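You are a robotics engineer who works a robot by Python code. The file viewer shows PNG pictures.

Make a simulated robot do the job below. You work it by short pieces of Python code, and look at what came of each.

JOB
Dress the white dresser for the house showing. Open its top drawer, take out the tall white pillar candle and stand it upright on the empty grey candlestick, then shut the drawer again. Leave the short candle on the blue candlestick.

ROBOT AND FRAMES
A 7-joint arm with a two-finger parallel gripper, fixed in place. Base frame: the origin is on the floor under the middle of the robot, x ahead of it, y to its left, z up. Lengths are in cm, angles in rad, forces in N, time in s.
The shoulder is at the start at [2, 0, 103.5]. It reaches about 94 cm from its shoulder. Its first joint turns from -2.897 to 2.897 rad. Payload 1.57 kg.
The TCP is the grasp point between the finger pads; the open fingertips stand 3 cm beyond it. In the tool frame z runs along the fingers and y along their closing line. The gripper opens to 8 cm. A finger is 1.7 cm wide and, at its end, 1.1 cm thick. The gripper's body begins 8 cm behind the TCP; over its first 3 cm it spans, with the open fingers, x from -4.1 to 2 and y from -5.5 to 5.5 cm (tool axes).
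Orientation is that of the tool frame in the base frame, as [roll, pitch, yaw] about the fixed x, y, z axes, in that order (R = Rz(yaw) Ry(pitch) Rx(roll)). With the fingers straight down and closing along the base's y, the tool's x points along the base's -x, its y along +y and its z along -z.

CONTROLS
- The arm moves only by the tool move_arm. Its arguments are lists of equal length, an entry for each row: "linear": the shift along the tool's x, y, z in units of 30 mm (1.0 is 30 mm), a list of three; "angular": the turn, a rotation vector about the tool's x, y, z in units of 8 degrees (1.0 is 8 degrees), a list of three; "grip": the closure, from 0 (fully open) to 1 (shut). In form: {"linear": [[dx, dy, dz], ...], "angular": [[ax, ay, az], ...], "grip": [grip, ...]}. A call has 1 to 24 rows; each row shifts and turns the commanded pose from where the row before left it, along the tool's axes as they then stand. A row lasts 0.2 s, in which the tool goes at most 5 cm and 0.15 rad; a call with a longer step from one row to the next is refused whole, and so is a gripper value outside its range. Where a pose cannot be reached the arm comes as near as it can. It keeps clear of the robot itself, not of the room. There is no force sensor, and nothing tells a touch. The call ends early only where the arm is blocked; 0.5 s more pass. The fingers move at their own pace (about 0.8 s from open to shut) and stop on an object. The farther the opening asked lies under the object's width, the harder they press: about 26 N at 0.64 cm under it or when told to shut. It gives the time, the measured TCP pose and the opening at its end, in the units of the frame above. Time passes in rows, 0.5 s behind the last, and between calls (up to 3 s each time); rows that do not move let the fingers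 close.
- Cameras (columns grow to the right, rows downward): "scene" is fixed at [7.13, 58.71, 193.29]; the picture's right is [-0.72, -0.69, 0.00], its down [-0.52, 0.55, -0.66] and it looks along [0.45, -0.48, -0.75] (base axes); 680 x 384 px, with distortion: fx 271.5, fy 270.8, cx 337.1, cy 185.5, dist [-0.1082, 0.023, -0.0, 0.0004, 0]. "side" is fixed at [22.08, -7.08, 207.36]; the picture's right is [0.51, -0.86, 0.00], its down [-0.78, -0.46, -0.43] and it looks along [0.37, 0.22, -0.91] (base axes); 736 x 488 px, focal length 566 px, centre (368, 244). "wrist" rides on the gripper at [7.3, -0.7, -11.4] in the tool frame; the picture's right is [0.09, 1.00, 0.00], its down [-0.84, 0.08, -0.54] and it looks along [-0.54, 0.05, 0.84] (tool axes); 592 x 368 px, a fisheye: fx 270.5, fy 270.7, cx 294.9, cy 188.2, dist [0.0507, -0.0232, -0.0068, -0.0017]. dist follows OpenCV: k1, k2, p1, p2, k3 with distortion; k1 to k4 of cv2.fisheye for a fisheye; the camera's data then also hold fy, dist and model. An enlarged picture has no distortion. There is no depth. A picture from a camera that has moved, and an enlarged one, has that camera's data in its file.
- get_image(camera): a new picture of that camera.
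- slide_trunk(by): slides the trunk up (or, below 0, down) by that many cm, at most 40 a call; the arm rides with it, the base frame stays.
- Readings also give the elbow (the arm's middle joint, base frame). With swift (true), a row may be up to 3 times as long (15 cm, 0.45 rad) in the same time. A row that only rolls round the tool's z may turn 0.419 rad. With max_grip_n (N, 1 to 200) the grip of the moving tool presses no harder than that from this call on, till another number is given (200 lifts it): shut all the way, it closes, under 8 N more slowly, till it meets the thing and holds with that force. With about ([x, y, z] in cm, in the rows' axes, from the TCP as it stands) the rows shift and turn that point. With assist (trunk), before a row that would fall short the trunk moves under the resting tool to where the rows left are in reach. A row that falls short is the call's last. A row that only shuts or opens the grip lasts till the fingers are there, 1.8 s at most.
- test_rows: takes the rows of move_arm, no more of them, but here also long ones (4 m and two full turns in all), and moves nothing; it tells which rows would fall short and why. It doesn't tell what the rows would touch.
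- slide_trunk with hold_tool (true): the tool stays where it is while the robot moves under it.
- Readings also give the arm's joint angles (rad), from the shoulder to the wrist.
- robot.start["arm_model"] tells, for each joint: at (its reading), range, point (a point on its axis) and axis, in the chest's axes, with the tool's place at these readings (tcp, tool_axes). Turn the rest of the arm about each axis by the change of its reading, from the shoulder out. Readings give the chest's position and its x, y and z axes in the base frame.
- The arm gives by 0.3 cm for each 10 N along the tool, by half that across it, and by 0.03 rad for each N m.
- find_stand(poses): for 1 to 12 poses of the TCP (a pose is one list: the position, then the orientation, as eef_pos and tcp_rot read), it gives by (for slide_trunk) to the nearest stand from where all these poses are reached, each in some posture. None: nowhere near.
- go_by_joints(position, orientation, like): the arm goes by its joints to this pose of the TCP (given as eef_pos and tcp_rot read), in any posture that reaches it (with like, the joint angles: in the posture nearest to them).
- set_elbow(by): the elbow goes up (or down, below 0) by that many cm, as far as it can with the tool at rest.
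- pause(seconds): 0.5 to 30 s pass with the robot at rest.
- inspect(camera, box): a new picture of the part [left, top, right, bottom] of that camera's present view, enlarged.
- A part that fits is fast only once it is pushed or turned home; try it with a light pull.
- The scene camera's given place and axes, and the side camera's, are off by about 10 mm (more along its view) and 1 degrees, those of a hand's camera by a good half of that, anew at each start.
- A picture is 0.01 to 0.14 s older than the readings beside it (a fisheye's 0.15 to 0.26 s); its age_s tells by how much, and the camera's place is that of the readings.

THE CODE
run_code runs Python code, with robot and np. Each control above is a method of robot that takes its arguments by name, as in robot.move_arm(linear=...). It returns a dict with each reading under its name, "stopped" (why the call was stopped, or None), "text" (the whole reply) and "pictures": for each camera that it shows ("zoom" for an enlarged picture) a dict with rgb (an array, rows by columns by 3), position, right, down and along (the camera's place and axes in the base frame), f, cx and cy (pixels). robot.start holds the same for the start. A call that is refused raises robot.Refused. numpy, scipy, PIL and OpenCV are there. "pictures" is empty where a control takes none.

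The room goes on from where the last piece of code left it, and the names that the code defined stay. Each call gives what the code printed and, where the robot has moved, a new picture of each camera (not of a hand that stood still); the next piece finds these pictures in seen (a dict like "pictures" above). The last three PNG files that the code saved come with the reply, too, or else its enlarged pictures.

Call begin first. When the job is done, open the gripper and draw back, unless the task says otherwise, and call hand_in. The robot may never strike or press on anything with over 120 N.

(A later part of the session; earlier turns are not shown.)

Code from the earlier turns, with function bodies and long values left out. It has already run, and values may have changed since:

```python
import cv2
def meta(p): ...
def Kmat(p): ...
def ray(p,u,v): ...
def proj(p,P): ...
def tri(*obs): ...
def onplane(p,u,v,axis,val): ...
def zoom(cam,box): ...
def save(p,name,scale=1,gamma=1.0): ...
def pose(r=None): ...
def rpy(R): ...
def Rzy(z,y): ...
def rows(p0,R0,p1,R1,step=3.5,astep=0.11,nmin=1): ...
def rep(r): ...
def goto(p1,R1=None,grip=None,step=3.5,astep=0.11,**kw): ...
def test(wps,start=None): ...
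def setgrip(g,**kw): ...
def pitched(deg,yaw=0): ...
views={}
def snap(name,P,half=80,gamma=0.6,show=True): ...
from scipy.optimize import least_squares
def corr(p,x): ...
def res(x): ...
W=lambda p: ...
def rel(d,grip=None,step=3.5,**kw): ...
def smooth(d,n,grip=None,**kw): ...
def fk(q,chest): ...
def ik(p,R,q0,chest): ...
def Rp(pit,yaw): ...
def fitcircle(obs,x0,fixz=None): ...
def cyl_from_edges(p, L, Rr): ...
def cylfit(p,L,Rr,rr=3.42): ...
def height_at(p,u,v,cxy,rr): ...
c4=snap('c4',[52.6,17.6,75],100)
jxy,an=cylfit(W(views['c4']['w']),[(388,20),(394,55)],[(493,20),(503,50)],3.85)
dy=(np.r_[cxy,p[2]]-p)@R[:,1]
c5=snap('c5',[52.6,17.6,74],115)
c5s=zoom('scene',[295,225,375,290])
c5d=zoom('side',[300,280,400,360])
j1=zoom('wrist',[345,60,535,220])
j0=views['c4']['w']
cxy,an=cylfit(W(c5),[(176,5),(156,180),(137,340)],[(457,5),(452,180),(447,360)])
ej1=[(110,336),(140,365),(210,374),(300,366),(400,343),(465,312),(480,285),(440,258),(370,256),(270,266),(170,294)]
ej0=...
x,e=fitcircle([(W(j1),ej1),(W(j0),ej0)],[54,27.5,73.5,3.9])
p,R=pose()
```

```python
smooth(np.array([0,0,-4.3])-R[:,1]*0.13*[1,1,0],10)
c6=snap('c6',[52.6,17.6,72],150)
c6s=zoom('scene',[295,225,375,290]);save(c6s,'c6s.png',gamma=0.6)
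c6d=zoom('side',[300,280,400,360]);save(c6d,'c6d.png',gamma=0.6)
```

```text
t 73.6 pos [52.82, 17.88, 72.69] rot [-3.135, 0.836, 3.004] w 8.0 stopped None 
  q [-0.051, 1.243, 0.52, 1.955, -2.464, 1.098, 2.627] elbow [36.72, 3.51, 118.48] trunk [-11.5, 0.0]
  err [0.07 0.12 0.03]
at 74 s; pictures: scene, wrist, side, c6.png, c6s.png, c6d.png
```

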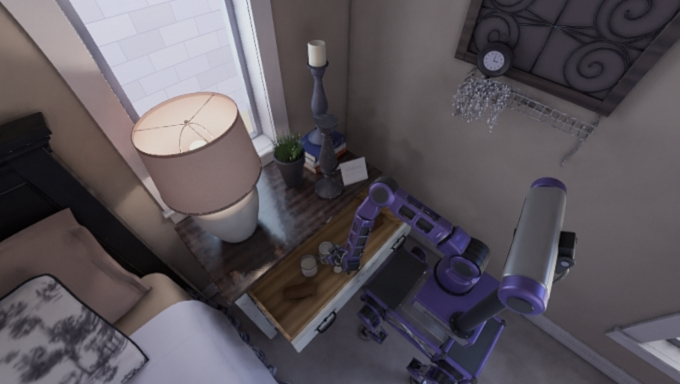

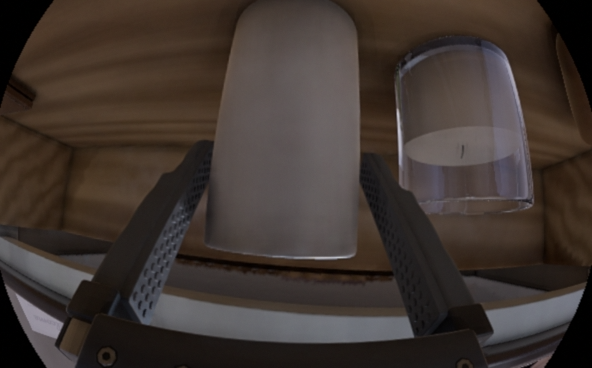

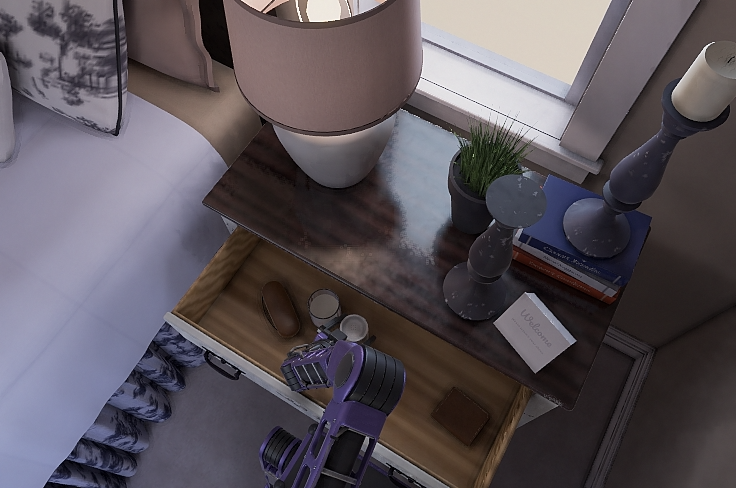

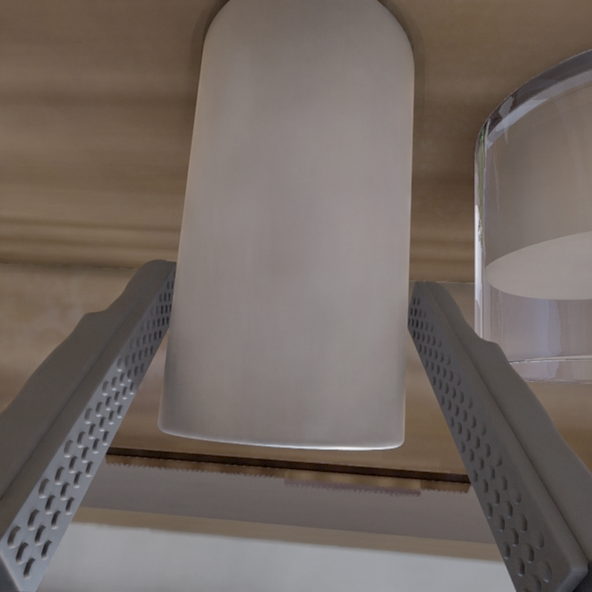

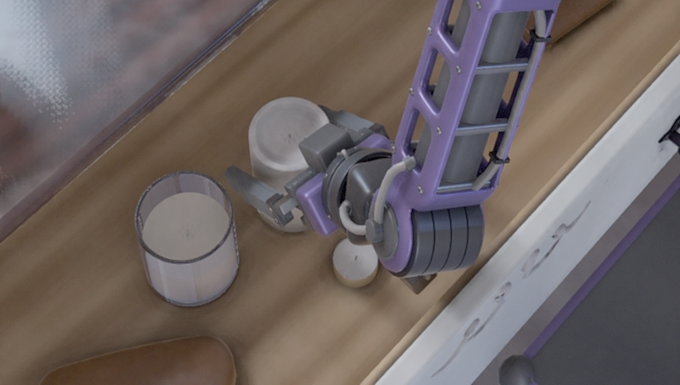

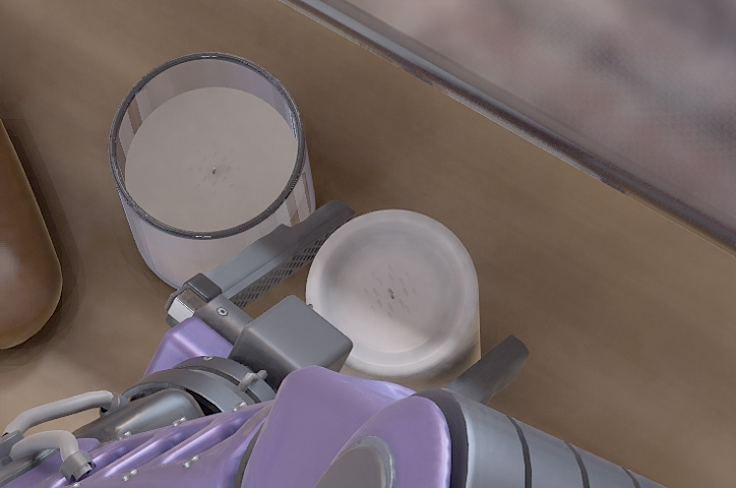

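```python
cxy,an=cylfit(W(c6),[(202,60),(184,200),(161,400)],[(414,70),(411,220),(405,400)]);print(cxy,an)
p,R=pose();dy=(np.r_[cxy,p[2]]-p)@R[:,1];print(dy)
smooth(R[:,1]*(dy-0.04)*[1,1,0],2)
pre=robot.get_image(camera='wrist')['pictures']['wrist']
r=robot.move_arm(linear=[[0,0,0]]*4,angular=[[0,0,0]]*4,grip=[0.08,0.14,0.19,0.3]);rep(r)
setgrip(1.0)
pick_pose=pose()
held0=robot.get_image(camera='wrist')['pictures']['wrist']
smooth([0,0,3],8)
held1=robot.get_image(camera='wrist')['pictures']['wrist']
save(np.vstack([pre['rgb'],held0['rgb'],held1['rgb']]),'held.png',gamma=0.6)
```

```text
[52.41 17.68] [-23.86 -23.78 -23.34   8.26   8.59   8.62]
-0.25686601840613
t 74.2 pos [52.8, 17.6, 72.63] rot [-3.135, 0.835, 3.004] w 8.0 stopped None 
  q [-0.044, 1.241, 0.518, 1.962, -2.473, 1.098, 2.63] elbow [37.2, 3.19, 118.79] trunk [-11.5, 0.0]
  err [ 0.02  0.01 -0.06]
t 76.0 pos [52.8, 17.62, 72.65] rot [3.135, 0.842, 2.996] w 6.44 stopped None 
  q [-0.04, 1.243, 0.518, 1.965, -2.484, 1.103, 2.641] elbow [37.09, 3.18, 118.73] trunk [-11.5, 0.0]
t 76.4 pos [52.8, 17.62, 72.65] rot [3.135, 0.842, 2.996] w 6.45 stopped None 
  q [-0.04, 1.243, 0.518, 1.965, -2.484, 1.101, 2.641] elbow [37.09, 3.18, 118.73] trunk [-11.5, 0.0]
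t 78.4 pos [52.77, 17.53, 75.77] rot [3.131, 0.839, 2.994] w 6.45 stopped None 
  q [-0.021, 1.162, 0.546, 2.018, -2.442, 1.086, 2.618] elbow [36.29, 2.75, 121.41] trunk [-11.5, 0.0]
  err [-0.03 -0.09  0.12]
at 78 s; pictures: scene, wrist, side, held.png
```

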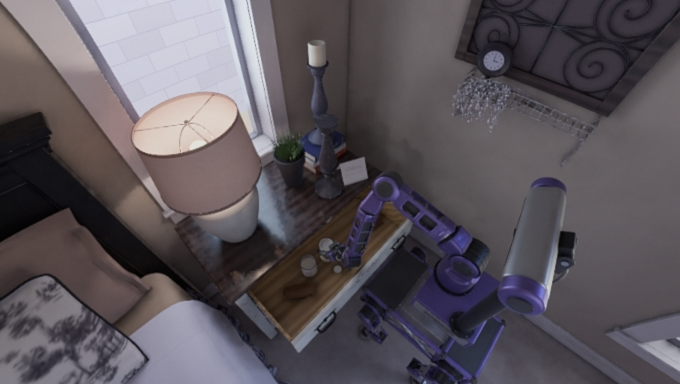

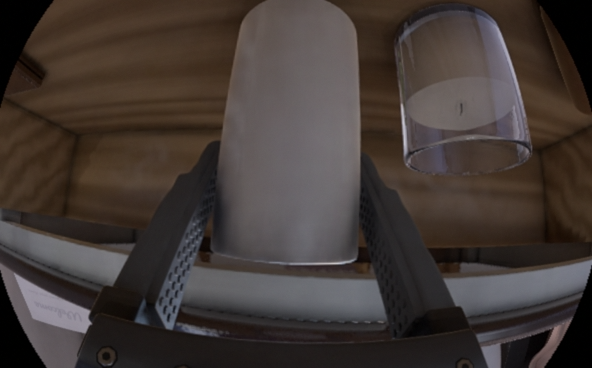

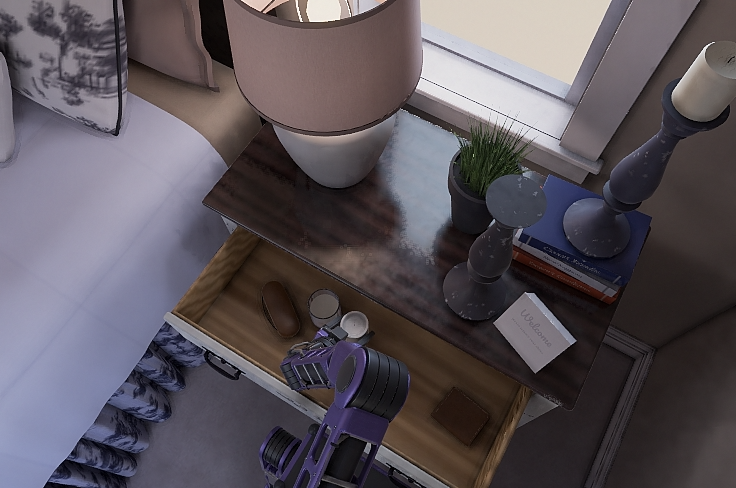

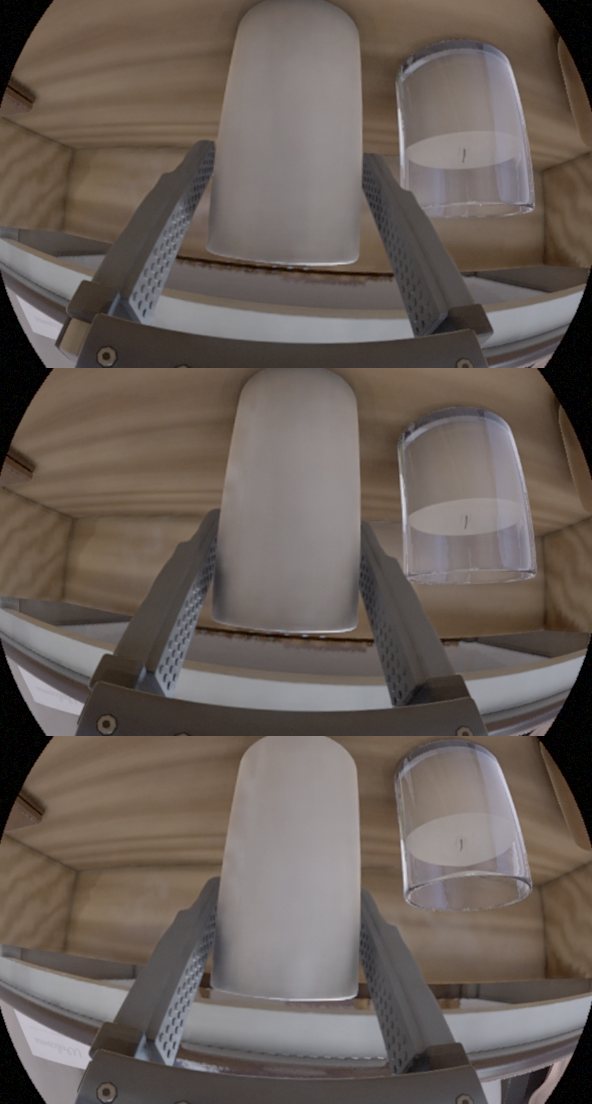

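```python
smooth([0,0,6.5],9)
smooth([-1.5,0,16],12)
for path in ([((54,12,115),Rp(42,-8)),((57,4,130),Rp(42,-8)),((60,-2,141),Rp(42,-5)),((70.7,-3.4,140.5),Rp(42,-3)),((70.7,-3.4,137),Rp(42,-3))],
             [((54,14,115),Rp(42,-12)),((57,8,130),Rp(42,-12)),((60,0,141),Rp(42,-8)),((71.5,-3.4,141),Rp(42,-3)),((71.5,-3.4,137),Rp(42,-3))]):
    test(path)
```

```text
t 80.5 pos [52.59, 17.48, 82.24] rot [3.131, 0.839, 2.994] w 6.44 stopped None 
  q [0.007, 0.99, 0.597, 2.101, -2.332, 1.03, 2.56] elbow [33.83, 1.59, 127.38] trunk [-11.5, 0.0]
  err [-0.18 -0.05 -0.03]
t 83.3 pos [51.42, 17.65, 98.22] rot [3.131, 0.839, 2.996] w 6.44 stopped None 
  q [0.106, 0.527, 0.754, 2.204, -1.92, 0.819, 2.281] elbow [22.02, -0.09, 139.86] trunk [-11.5, 0.0]
  err [ 0.33  0.17 -0.02]
every row is in reach
every row is in reach
at 83 s; pictures: scene, wrist, side
```

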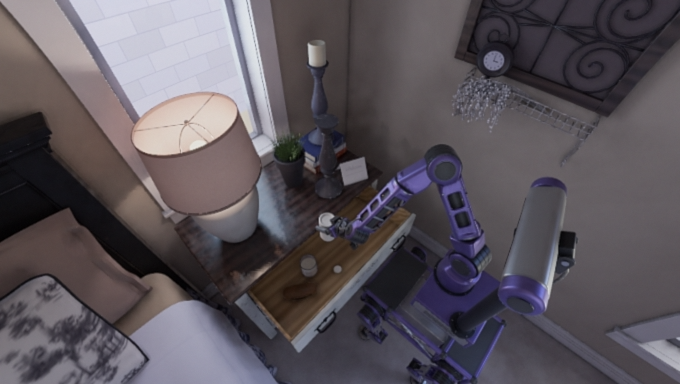

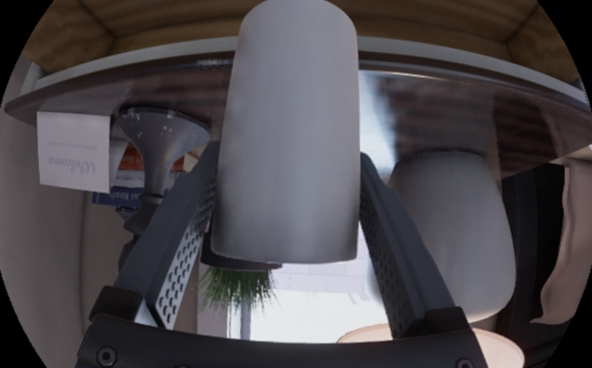

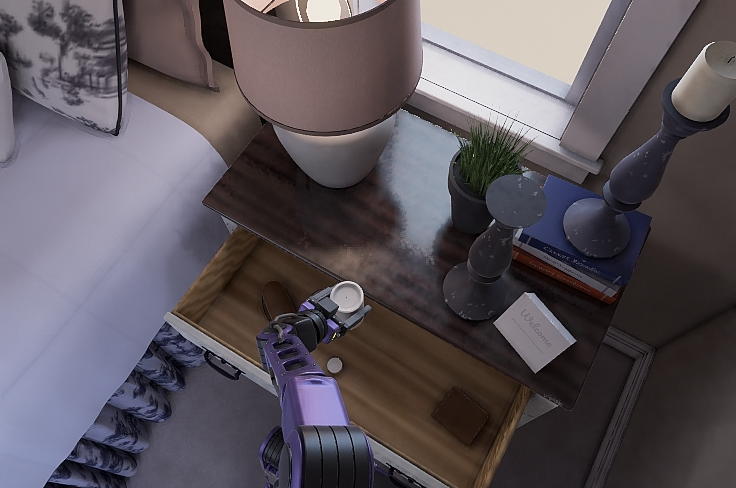

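```python
sbox=[470,140,590,245]; cbox=[295,80,385,145]
ref_side=zoom('side',sbox);ref_scene=zoom('scene',cbox)
save(ref_side,'ref_side.png',gamma=0.6);save(ref_scene,'ref_scene.png',gamma=0.6)
goto((54,14,115),Rp(42,-12),step=2.5)
goto((57,8,130),Rp(42,-12),step=2.5)
goto((60,0,141),Rp(42,-8),step=2.5)
m1=zoom('scene',[295,60,405,145]);save(m1,'m1.png',gamma=0.6)
```

```text
t 85.2 pos [53.94, 14.12, 115.04] rot [3.141, 0.834, 2.933] w 6.44 stopped None 
  q [0.297, 0.173, 0.827, 1.998, -1.192, 0.668, 1.543] elbow [11.01, 0.13, 145.12] trunk [-11.5, 0.0]
  err [-0.06  0.12  0.04] [0. 0. 0.]
t 87.6 pos [57.04, 8.04, 129.98] rot [-3.133, 0.839, 2.939] w 6.45 stopped None 
  q [0.853, 0.113, 1.237, 1.653, -0.73, 0.815, 0.885] elbow [8.12, -1.59, 145.68] trunk [-11.5, 0.0]
  err [ 0.04  0.04 -0.02] [-0.01 -0.    0.  ]
t 89.3 pos [60.03, 0.02, 140.87] rot [-3.141, 0.834, 3.0] w 6.45 stopped None 
  q [0.895, 0.278, 1.267, 1.237, -0.641, 1.054, 0.49] elbow [11.63, -6.3, 144.54] trunk [-11.5, 0.0]
  err [ 0.03  0.02 -0.13] [ 0.  0. -0.]
at 89 s; pictures: scene, wrist, side, ref_side.png, ref_scene.png, m1.png
```

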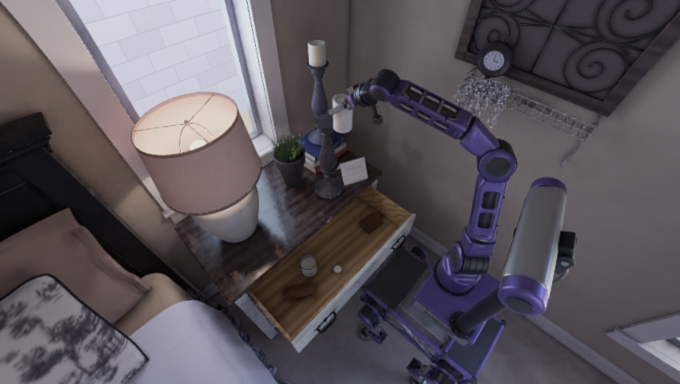

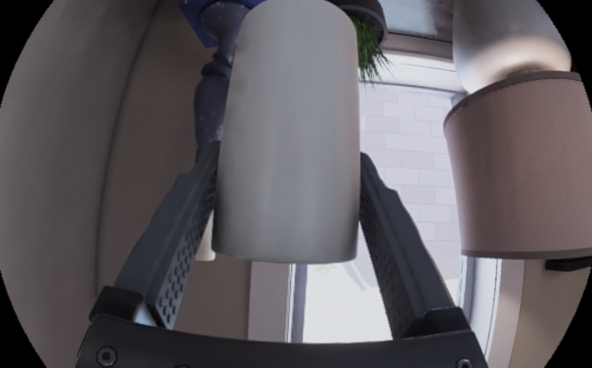

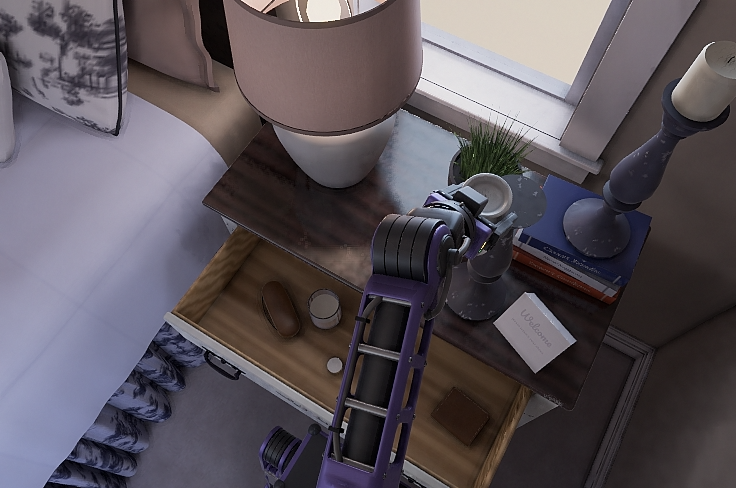

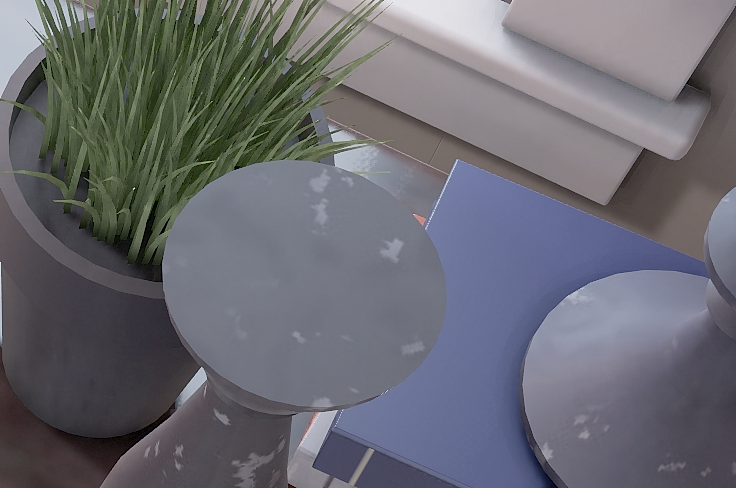

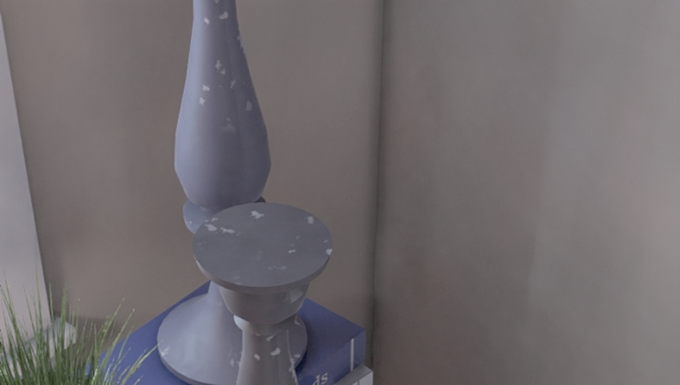

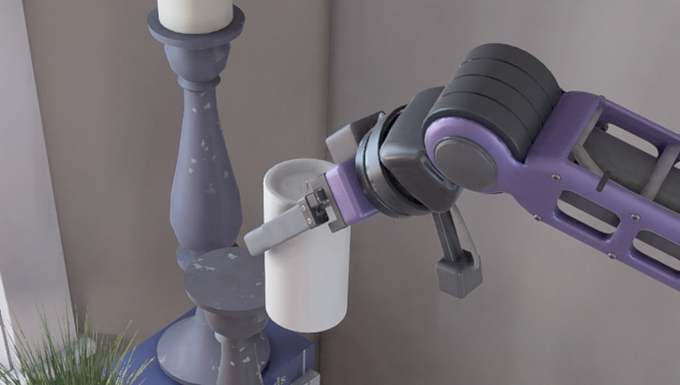

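```python
es=[(163,265),(190,200),(250,164),(300,160),(370,180),(425,228),(447,295),(425,360),(380,396),(315,408),(240,386),(185,335)]
ecn=[(193,243),(215,213),(262,202),(310,214),(333,244),(315,274),(265,287),(215,276)]
disc,e=fitcircle([(ref_side,es),(ref_scene,ecn)],[73,-4.4,127.8,4.8]);print(disc,e)
for a_,b_ in (((392,250),(257,214)),((414,348),(310,220))): print(tri((ref_side,*a_),(ref_scene,*b_)))
m2=zoom('side',[440,150,540,240]);save(m2,'m2.png',gamma=0.9)
m3=zoom('scene',[315,85,375,140]);save(m3,'m3.png',gamma=0.9)
```

```text
[ 72.62  -4.44 128.68   4.86] 2.1458786497532247
(array([ 75.4 ,  -6.47, 128.78]), array([0.22, 0.22]))
(array([ 72.3 ,  -8.67, 128.66]), array([0.2, 0.2]))
at 89 s; pictures: m2.png, m3.png
```

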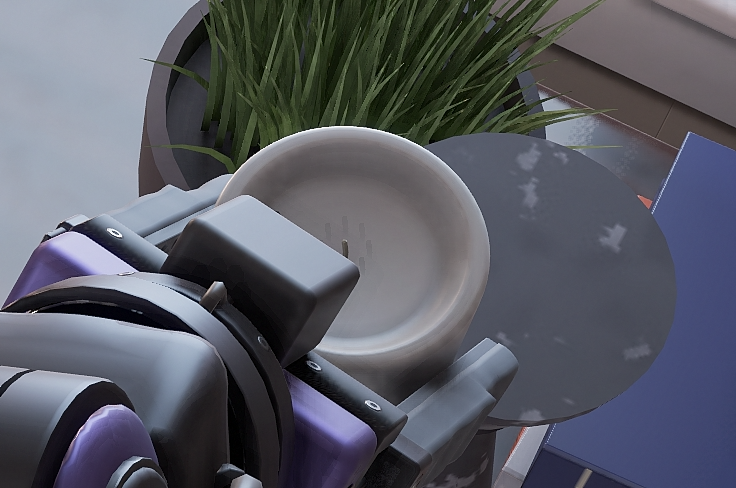

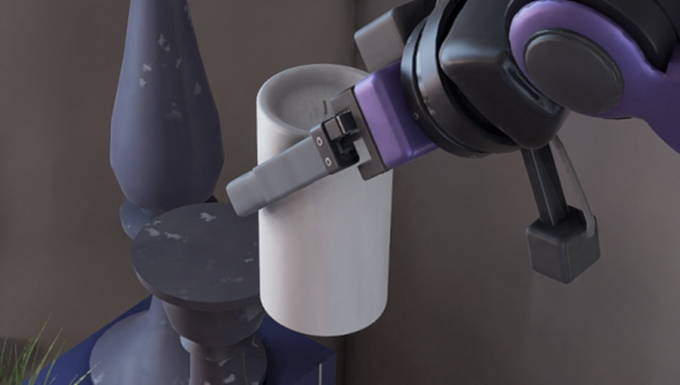

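```python
ct,e=fitcircle([(m2,[(218,200),(260,150),(345,126),(420,146),(470,192),(490,250)]),(m3,[(256,100),(272,77),(320,64),(360,70)])],[61.7,-1,143.8,3.35]);print('top',ct,e)
print('wick',tri((m2,345,241),(m3,324,101)))
cxy,an=cylfit(m3,[(257,120),(259,230),(260,290)],[(393,185),(390,250),(387,295)],3.35);print(cxy,an)
print('bottom z',height_at(m3,323,336,ct[:2],-3.25))
p,R=pose();print('tcp',p)
```

```text
top [ 61.22  -1.39 144.65   3.24] 4.155119448994263
wick (array([ 61.33,  -1.2 , 144.62]), array([0.19, 0.19]))
[60.44 -0.21] [-45.43 -45.45 -45.46 -50.28 -50.29 -50.27]
bottom z 133.00518988694375
tcp [ 60.03   0.02 140.87]
at 89 s; pictures: none, as the robot has not moved
```

```python
Rpl=Rp(42,-6)
goto((71.3,-3.2,140.3),Rpl,step=1.2)
n1=zoom('side',sbox);save(n1,'n1.png',gamma=0.9)
n2=zoom('scene',[298,82,358,137]);save(n2,'n2.png',gamma=0.8)
n3=zoom('wrist',[220,0,380,100]);save(n3,'n3.png',gamma=0.8)
```

```text
t 91.7 pos [71.19, -3.23, 140.38] rot [-3.138, 0.839, 3.034] w 6.45 stopped None 
  q [0.403, 0.653, 1.04, 0.665, -0.89, 1.223, 0.325] elbow [24.74, -6.23, 137.39] trunk [-11.5, 0.0]
  err [-0.11 -0.03  0.08] [-0.   -0.   -0.01]
at 92 s; pictures: scene, wrist, side, n1.png, n2.png, n3.png
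```

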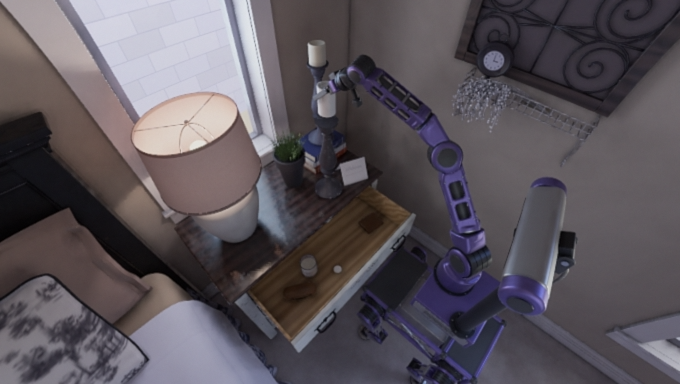

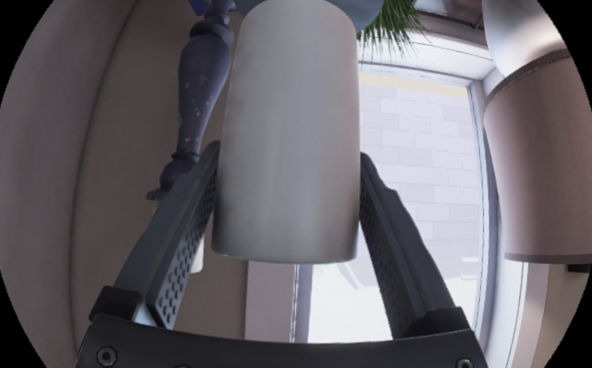

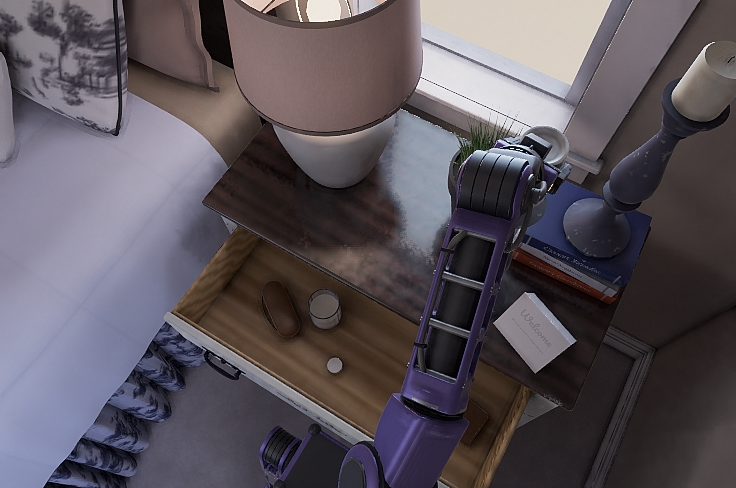

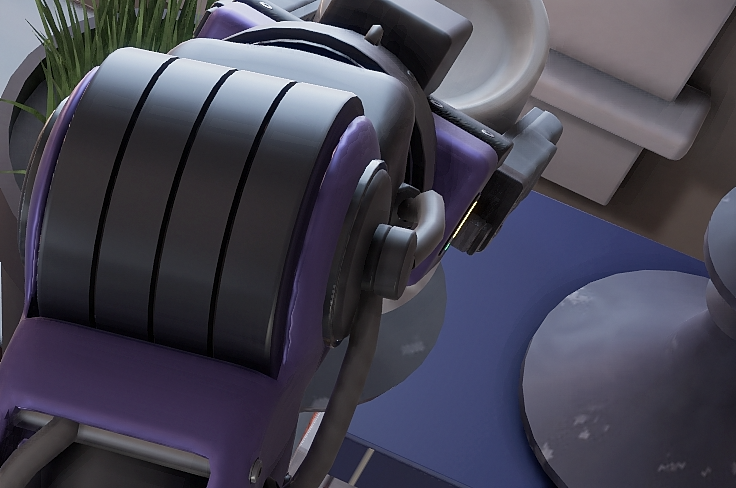

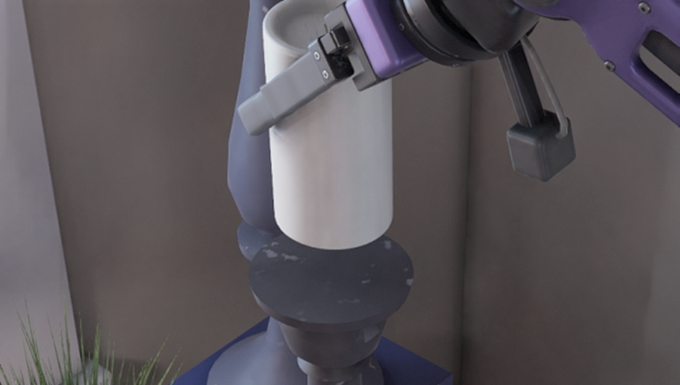

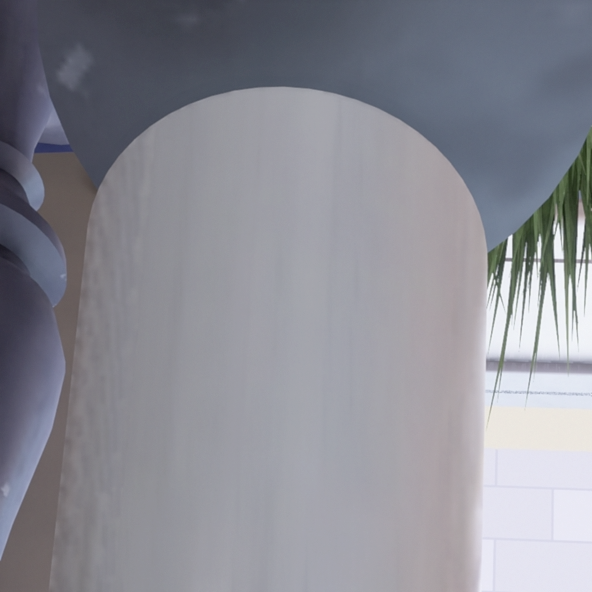

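```python
n4=zoom('wrist',[190,0,420,20]);save(n4,'n4.png',gamma=0.8)
print(meta(n4))
n5=zoom('side',[490,105,600,215]);save(n5,'n5.png',gamma=0.9)
```

```text
{'position': array([ 57.78,  -2.39, 142.57]), 'right': array([ 0.05,  1.  , -0.07]), 'down': array([0.16, 0.06, 0.98]), 'along': array([ 0.99, -0.06, -0.16]), 'f': 551.6, 'cx': 265.7, 'cy': 734.5, 'age_s': 0.227}
at 92 s; pictures: n4.png, n5.png
```

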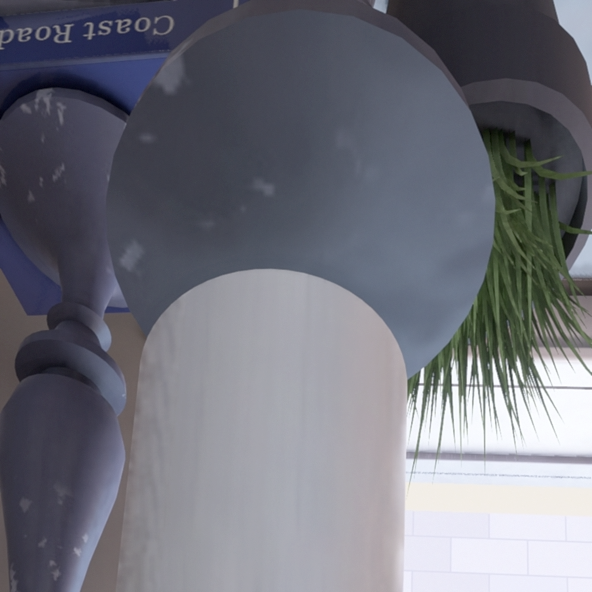

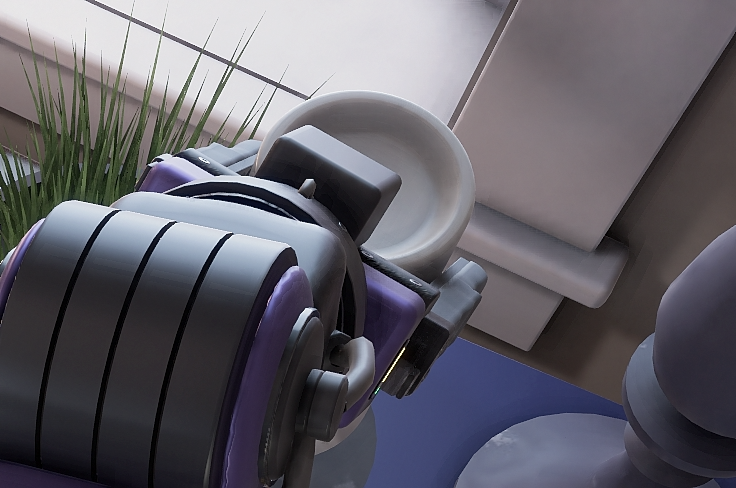

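```python
def fit_r(obs,x0,r):
    def f(x):
        out=[];th=np.linspace(0,2*np.pi,2880)
        C=np.stack([x[0]+r*np.cos(th),x[1]+r*np.sin(th),x[2]+0*th],1)
        for p,es in obs:
            uv=proj(p,C);T=np.gradient(uv,axis=0);T/=np.linalg.norm(T,axis=1)[:,None]
            for e in es:
                i=np.argmin(np.linalg.norm(uv-e,axis=1));dd=np.array(e)-uv[i];out.append(T[i,0]*dd[1]-T[i,1]*dd[0])
        return np.array(out)
    s_=least_squares(f,x0,diff_step=1e-4);return s_.x,np.sqrt(np.mean(s_.fun**2))
ed=[(146,336),(115,275),(106,210),(125,130),(175,55),(240,18),(310,10),(385,32),(450,85),(485,150),(495,215),(480,290),(450,340),(410,376)]
eb=[(146,340),(170,306),(215,278),(265,268),(320,278),(370,307),(398,345)]
print('wrist disc',fit_r([(W(n4),ed)],[71,-3.4,128.8],4.85))
for rr in (3.25,3.35): print('wrist base',rr,fit_r([(W(n4),eb)],[71,-3.4,131.8],rr))
print('wrist axis',cylfit(W(n4),[(139,390),(128,480),(118,580)],[(407,400),(406,490),(405,580)],3.35))
print('fixed base',fit_r([(n2,[(276,222),(295,241),(335,249),(372,241),(391,224)]),(n1,[(381,309),(410,297),(432,277)]),(n5,[(318,453),(345,437),(362,417)])],[72.6,-4.4,132.4],3.3),'disc',disc)
print('fixed top',fit_r([(n2,[(262,25),(272,8),(285,1)]),(n5,[(258,155),(290,112),(355,90),(420,107),(462,150),(475,200)])],[72.6,-4.4,144],3.3))
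```

```text
wrist disc (array([ 70.82,  -2.95, 128.38]), np.float64(1.1911702553034176))
wrist base 3.25 (array([ 70.77,  -3.29, 132.01]), np.float64(0.7245225112597102))
wrist base 3.35 (array([ 71.15,  -3.32, 131.68]), np.float64(0.7245222381662259))
wrist axis (array([71.03, -3.26]), array([-20.54, -20.54, -20.31,  10.1 ,  10.3 ,  10.49]))
fixed base (array([ 72.89,  -4.82, 132.32]), np.float64(1.8295382212611737)) disc [ 72.62  -4.44 128.68   4.86]
fixed top (array([ 72.58,  -4.63, 144.06]), np.float64(5.445158727018635))
at 92 s; pictures: none, as the robot has not moved
```

```python
smooth([-0.2,0.35,-2.7],8)
o1=zoom('wrist',[190,0,420,20]);save(o1,'o1.png',gamma=0.8)
o2=zoom('scene',[298,88,358,143]);save(o2,'o2.png',gamma=0.8)
o3=zoom('side',[490,150,570,240]);save(o3,'o3.png',gamma=0.8)
```

```text
t 93.7 pos [71.1, -3.03, 137.67] rot [-3.137, 0.839, 3.043] w 6.45 stopped None 
  q [0.511, 0.623, 1.096, 0.855, -0.897, 1.124, 0.4] elbow [22.95, -8.22, 138.26] trunk [-11.5, 0.0]
  err [ 0.11 -0.15 -0.01]
at 94 s; pictures: scene, wrist, side, o1.png, o2.png, o3.png
```

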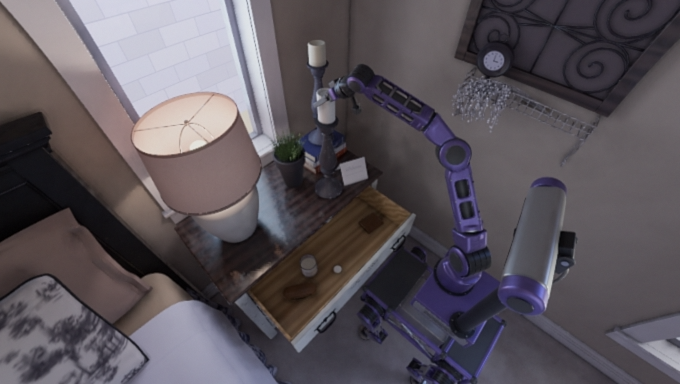

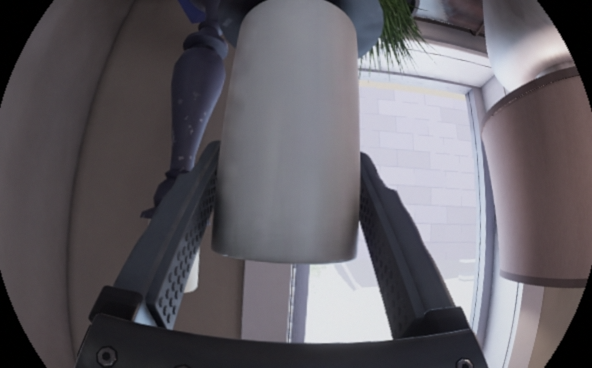

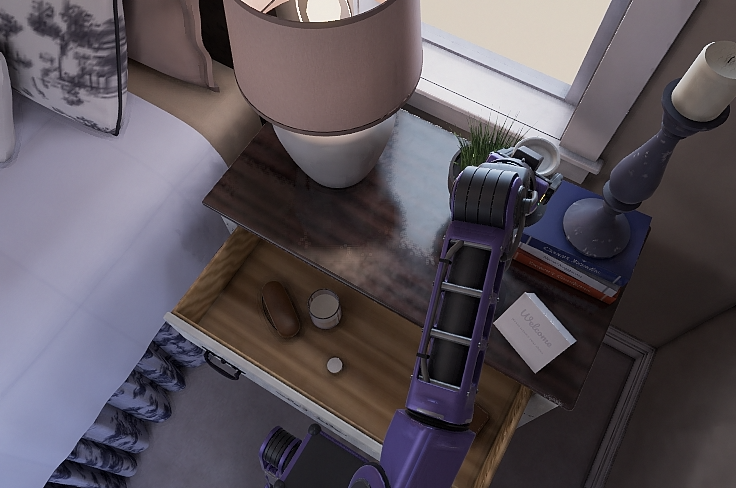

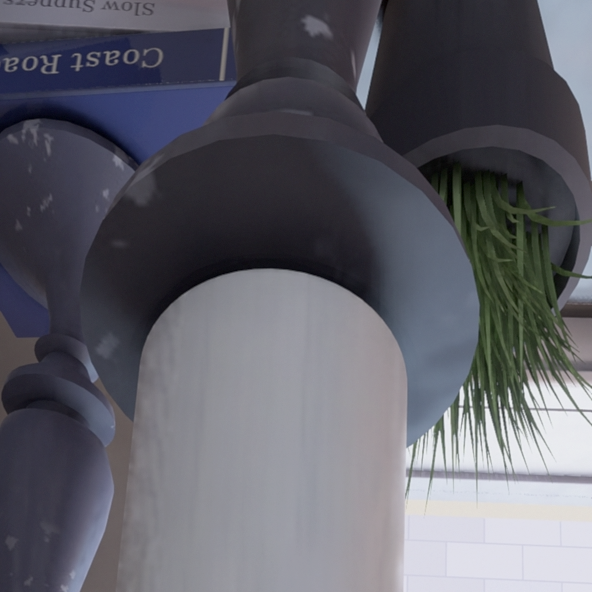

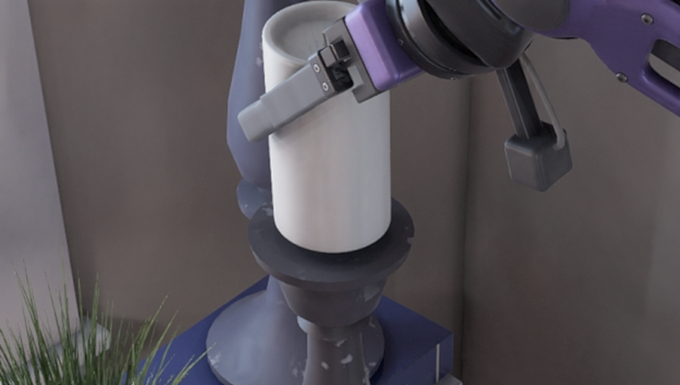

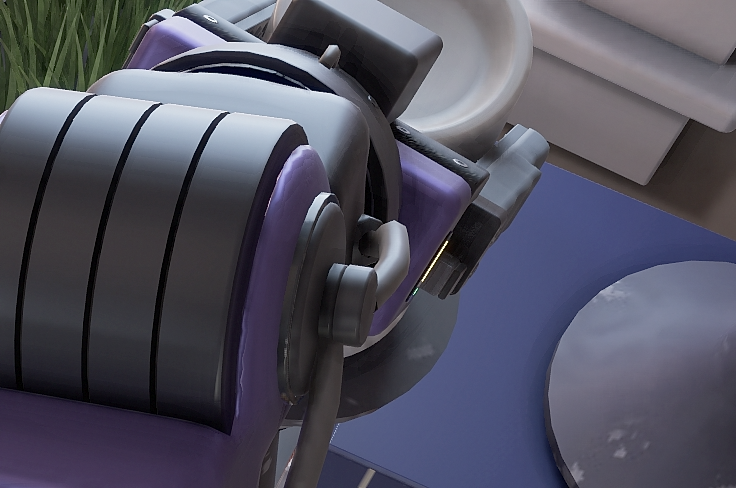

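```python
ed1=[(131,420),(96,365),(80,305),(95,235),(140,175),(200,146),(275,136),(350,150),(420,190),(465,250),(480,320),(462,385),(410,445)]
print('wrist disc',fit_r([(W(o1),ed1)],[71,-3.,128.4],4.85),'base',fit_r([(W(o1),eb)],[71,-3.,129.2],3.3))
def gray(z): return cv2.GaussianBlur(cv2.cvtColor(z['rgb'],cv2.COLOR_RGB2GRAY).astype(np.float32),(0,0),1.2)
def track(z0,z1_,box,m=60):
    l,t,r_,b_=box;g0,g1_=gray(z0),gray(z1_)
    T=g0[t:b_,l:r_];l0,t0=max(0,l-m),max(0,t-m);S_=g1_[t0:b_+m,l0:r_+m]
    Rr=cv2.matchTemplate(S_,T,cv2.TM_CCOEFF_NORMED);_,mx,_,loc=cv2.minMaxLoc(Rr)
    return (loc[0]+l0-l,loc[1]+t0-t,round(mx,2))
prev=o1
for i in range(3):
    smooth([0,0,-0.25],2)
    z=zoom('wrist',[190,0,420,20])
    print('shift',track(prev,z,(190,40,380,160)),'candle',track(prev,z,(330,400,420,560)));prev=z
save(z,'o4.png',gamma=0.8)
o5=zoom('scene',[298,88,358,143]);save(o5,'o5.png',gamma=0.8)
```

```text
wrist disc (array([ 70.87,  -2.99, 128.28]), np.float64(1.2379919920273874)) base (array([ 70.95,  -3.04, 129.09]), np.float64(0.7274914211373389))
t 94.3 pos [71.14, -2.93, 137.6] rot [-3.137, 0.839, 3.043] w 6.45 stopped None 
  q [0.513, 0.623, 1.094, 0.862, -0.897, 1.121, 0.403] elbow [23.07, -8.44, 138.27] trunk [-11.5, 0.0]
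  err [0.04 0.1  0.18]
shift (-1, 6, 0.99) candle (0, 2, 0.99)
t 95.1 pos [71.15, -2.93, 137.39] rot [-3.139, 0.839, 3.043] w 6.45 stopped None 
  q [0.52, 0.62, 1.094, 0.874, -0.895, 1.114, 0.408] elbow [22.98, -8.43, 138.24] trunk [-11.5, 0.0]
  err [0.01 0.   0.04]
shift (-2, 12, 0.98) candle (-1, 3, 0.98)
t 95.8 pos [71.13, -2.91, 137.06] rot [-3.137, 0.839, 3.041] w 6.45 stopped None 
  q [0.527, 0.618, 1.094, 0.888, -0.894, 1.105, 0.414] elbow [22.89, -8.29, 138.36] trunk [-11.5, 0.0]
  err [-0.02  0.02 -0.08]
shift (-2, 4, 0.99) candle (0, 1, 0.99)
at 96 s; pictures: scene, wrist, side, o4.png, o5.png
```

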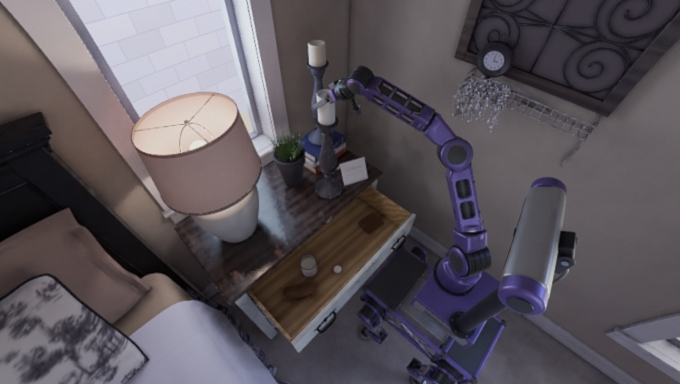

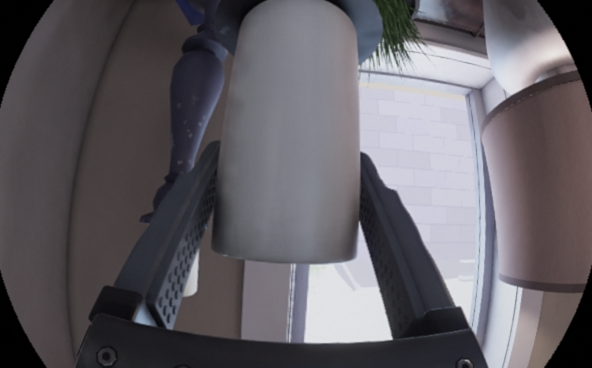

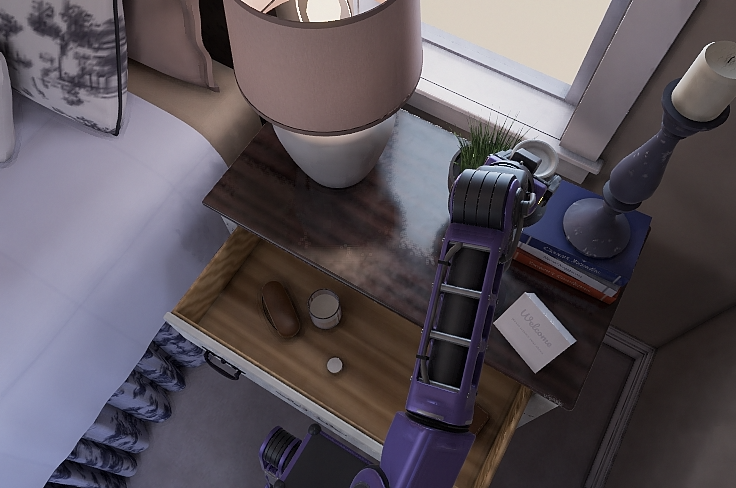

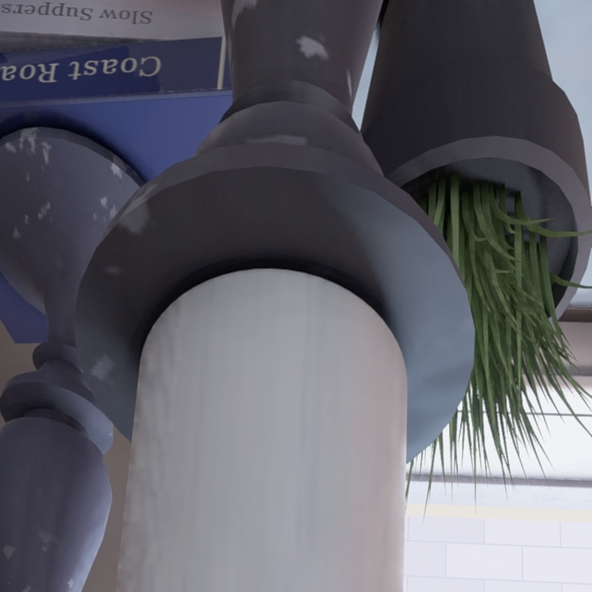

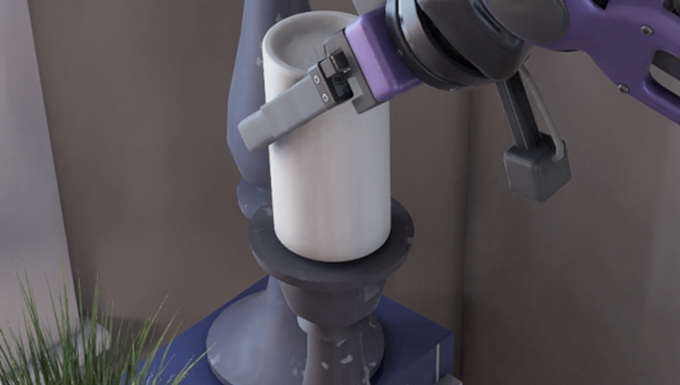

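```python
def rimpos(z):
    g=gray(z)
    col=g[:,262:288].mean(1);d=np.gradient(col)
    a_=150+np.argmin(d[150:205]); b_=255+np.argmax(d[255:285])
    return int(a_),int(b_)
print(rimpos(prev))
for i in range(2):
    smooth([0,0,-0.17],2)
    z=zoom('wrist',[190,0,420,20])
    print(rimpos(z),'shift',track(prev,z,(80,190,160,290),20),track(prev,z,(0,40,200,100),20));prev=z
save(z,'o4.png',gamma=0.8)
o6=zoom('scene',[298,88,358,143]);save(o6,'o6.png',gamma=0.8)
print('scene candle',track(o5,o6,(270,200,395,268),15),'stick',track(o5,o6,(270,275,395,340),15))
```

```text
(166, 269)
t 96.3 pos [71.12, -2.98, 137.0] rot [-3.137, 0.839, 3.043] w 6.45 stopped None 
  q [0.531, 0.616, 1.094, 0.895, -0.892, 1.1, 0.414] elbow [22.75, -8.51, 138.7] trunk [-11.5, 0.0]
  err [-0.01 -0.07  0.11]
(173, 269) shift (0, 5, 0.99) (0, 2, 0.99)
t 97.0 pos [71.09, -2.88, 136.78] rot [-3.137, 0.841, 3.039] w 6.45 stopped None 
  q [0.536, 0.614, 1.094, 0.906, -0.89, 1.093, 0.419] elbow [22.64, -8.49, 138.53] trunk [-11.5, 0.0]
  err [-0.03  0.1  -0.05]
(188, 269) shift (4, 13, 0.98) (1, 3, 0.99)
scene candle (1, 3, 0.99) stick (0, 0, 1.0)
at 97 s; pictures: scene, wrist, side, o4.png, o6.png
```

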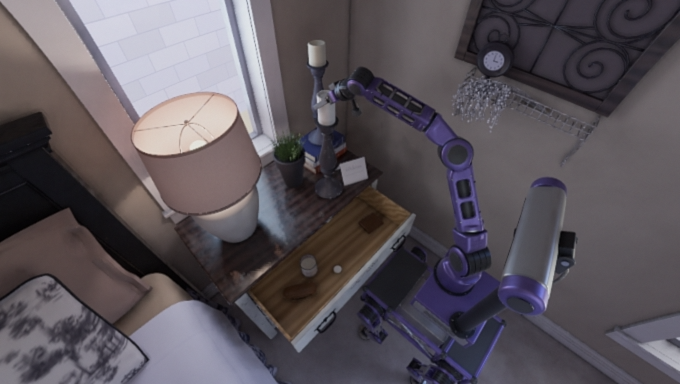

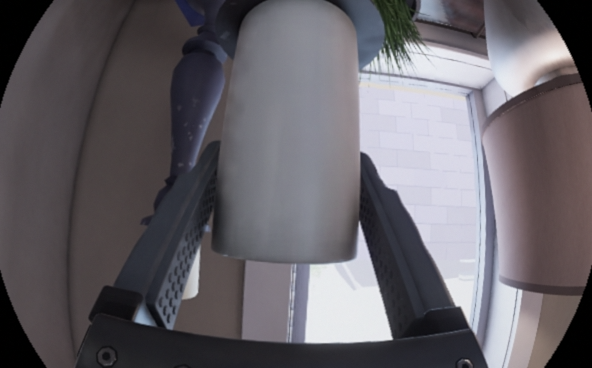

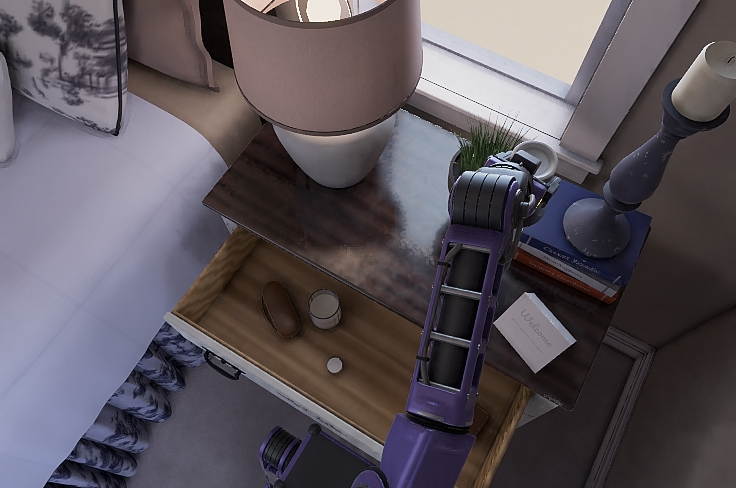

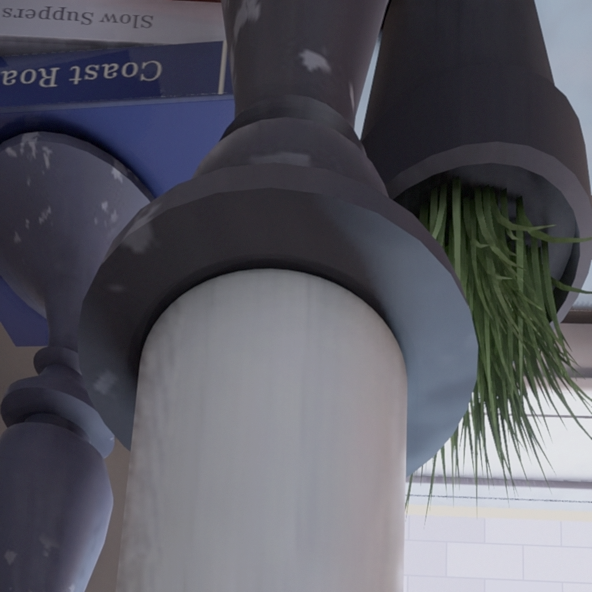

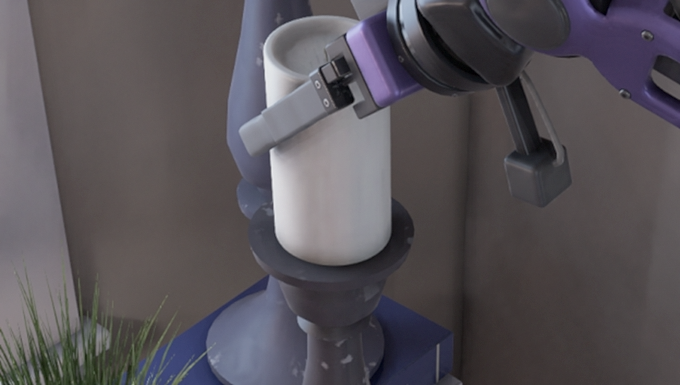

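```python
def rimpos(z):
    g=gray(z)
    col=g[:,262:288].mean(1);d=np.gradient(col)
    a_=180+np.argmin(d[180:235]); b_=255+np.argmax(d[255:285])
    return int(a_),int(b_)
last=rimpos(prev)[0];ps=o6
for i in range(3):
    smooth([0,0,-0.17],2)
    z=zoom('wrist',[190,0,420,20]);zs=zoom('scene',[298,88,358,143])
    rp=rimpos(z)
    print(rp,'shift',track(prev,z,(80,190,160,290),20),'scene candle',track(ps,zs,(270,15,340,90),15),'stick',track(o5,zs,(270,280,395,340),15));prev=z;ps=zs
    if rp[0]-last<4: break
    last=rp[0]
save(z,'o4.png',gamma=0.8);save(zs,'o6.png',gamma=0.8)
```

```text
t 97.7 pos [71.06, -2.91, 136.76] rot [3.138, 0.843, 3.035] w 6.45 stopped None 
  q [0.541, 0.613, 1.096, 0.909, -0.887, 1.087, 0.421] elbow [22.82, -8.4, 138.24] trunk [-11.5, 0.0]
  err [-0.03 -0.03  0.15]
(189, 269) shift (-2, 1, 0.99) scene candle (1, 0, 1.0) stick (0, 0, 1.0)
at 98 s; pictures: scene, wrist, side, o4.png, o6.png
```

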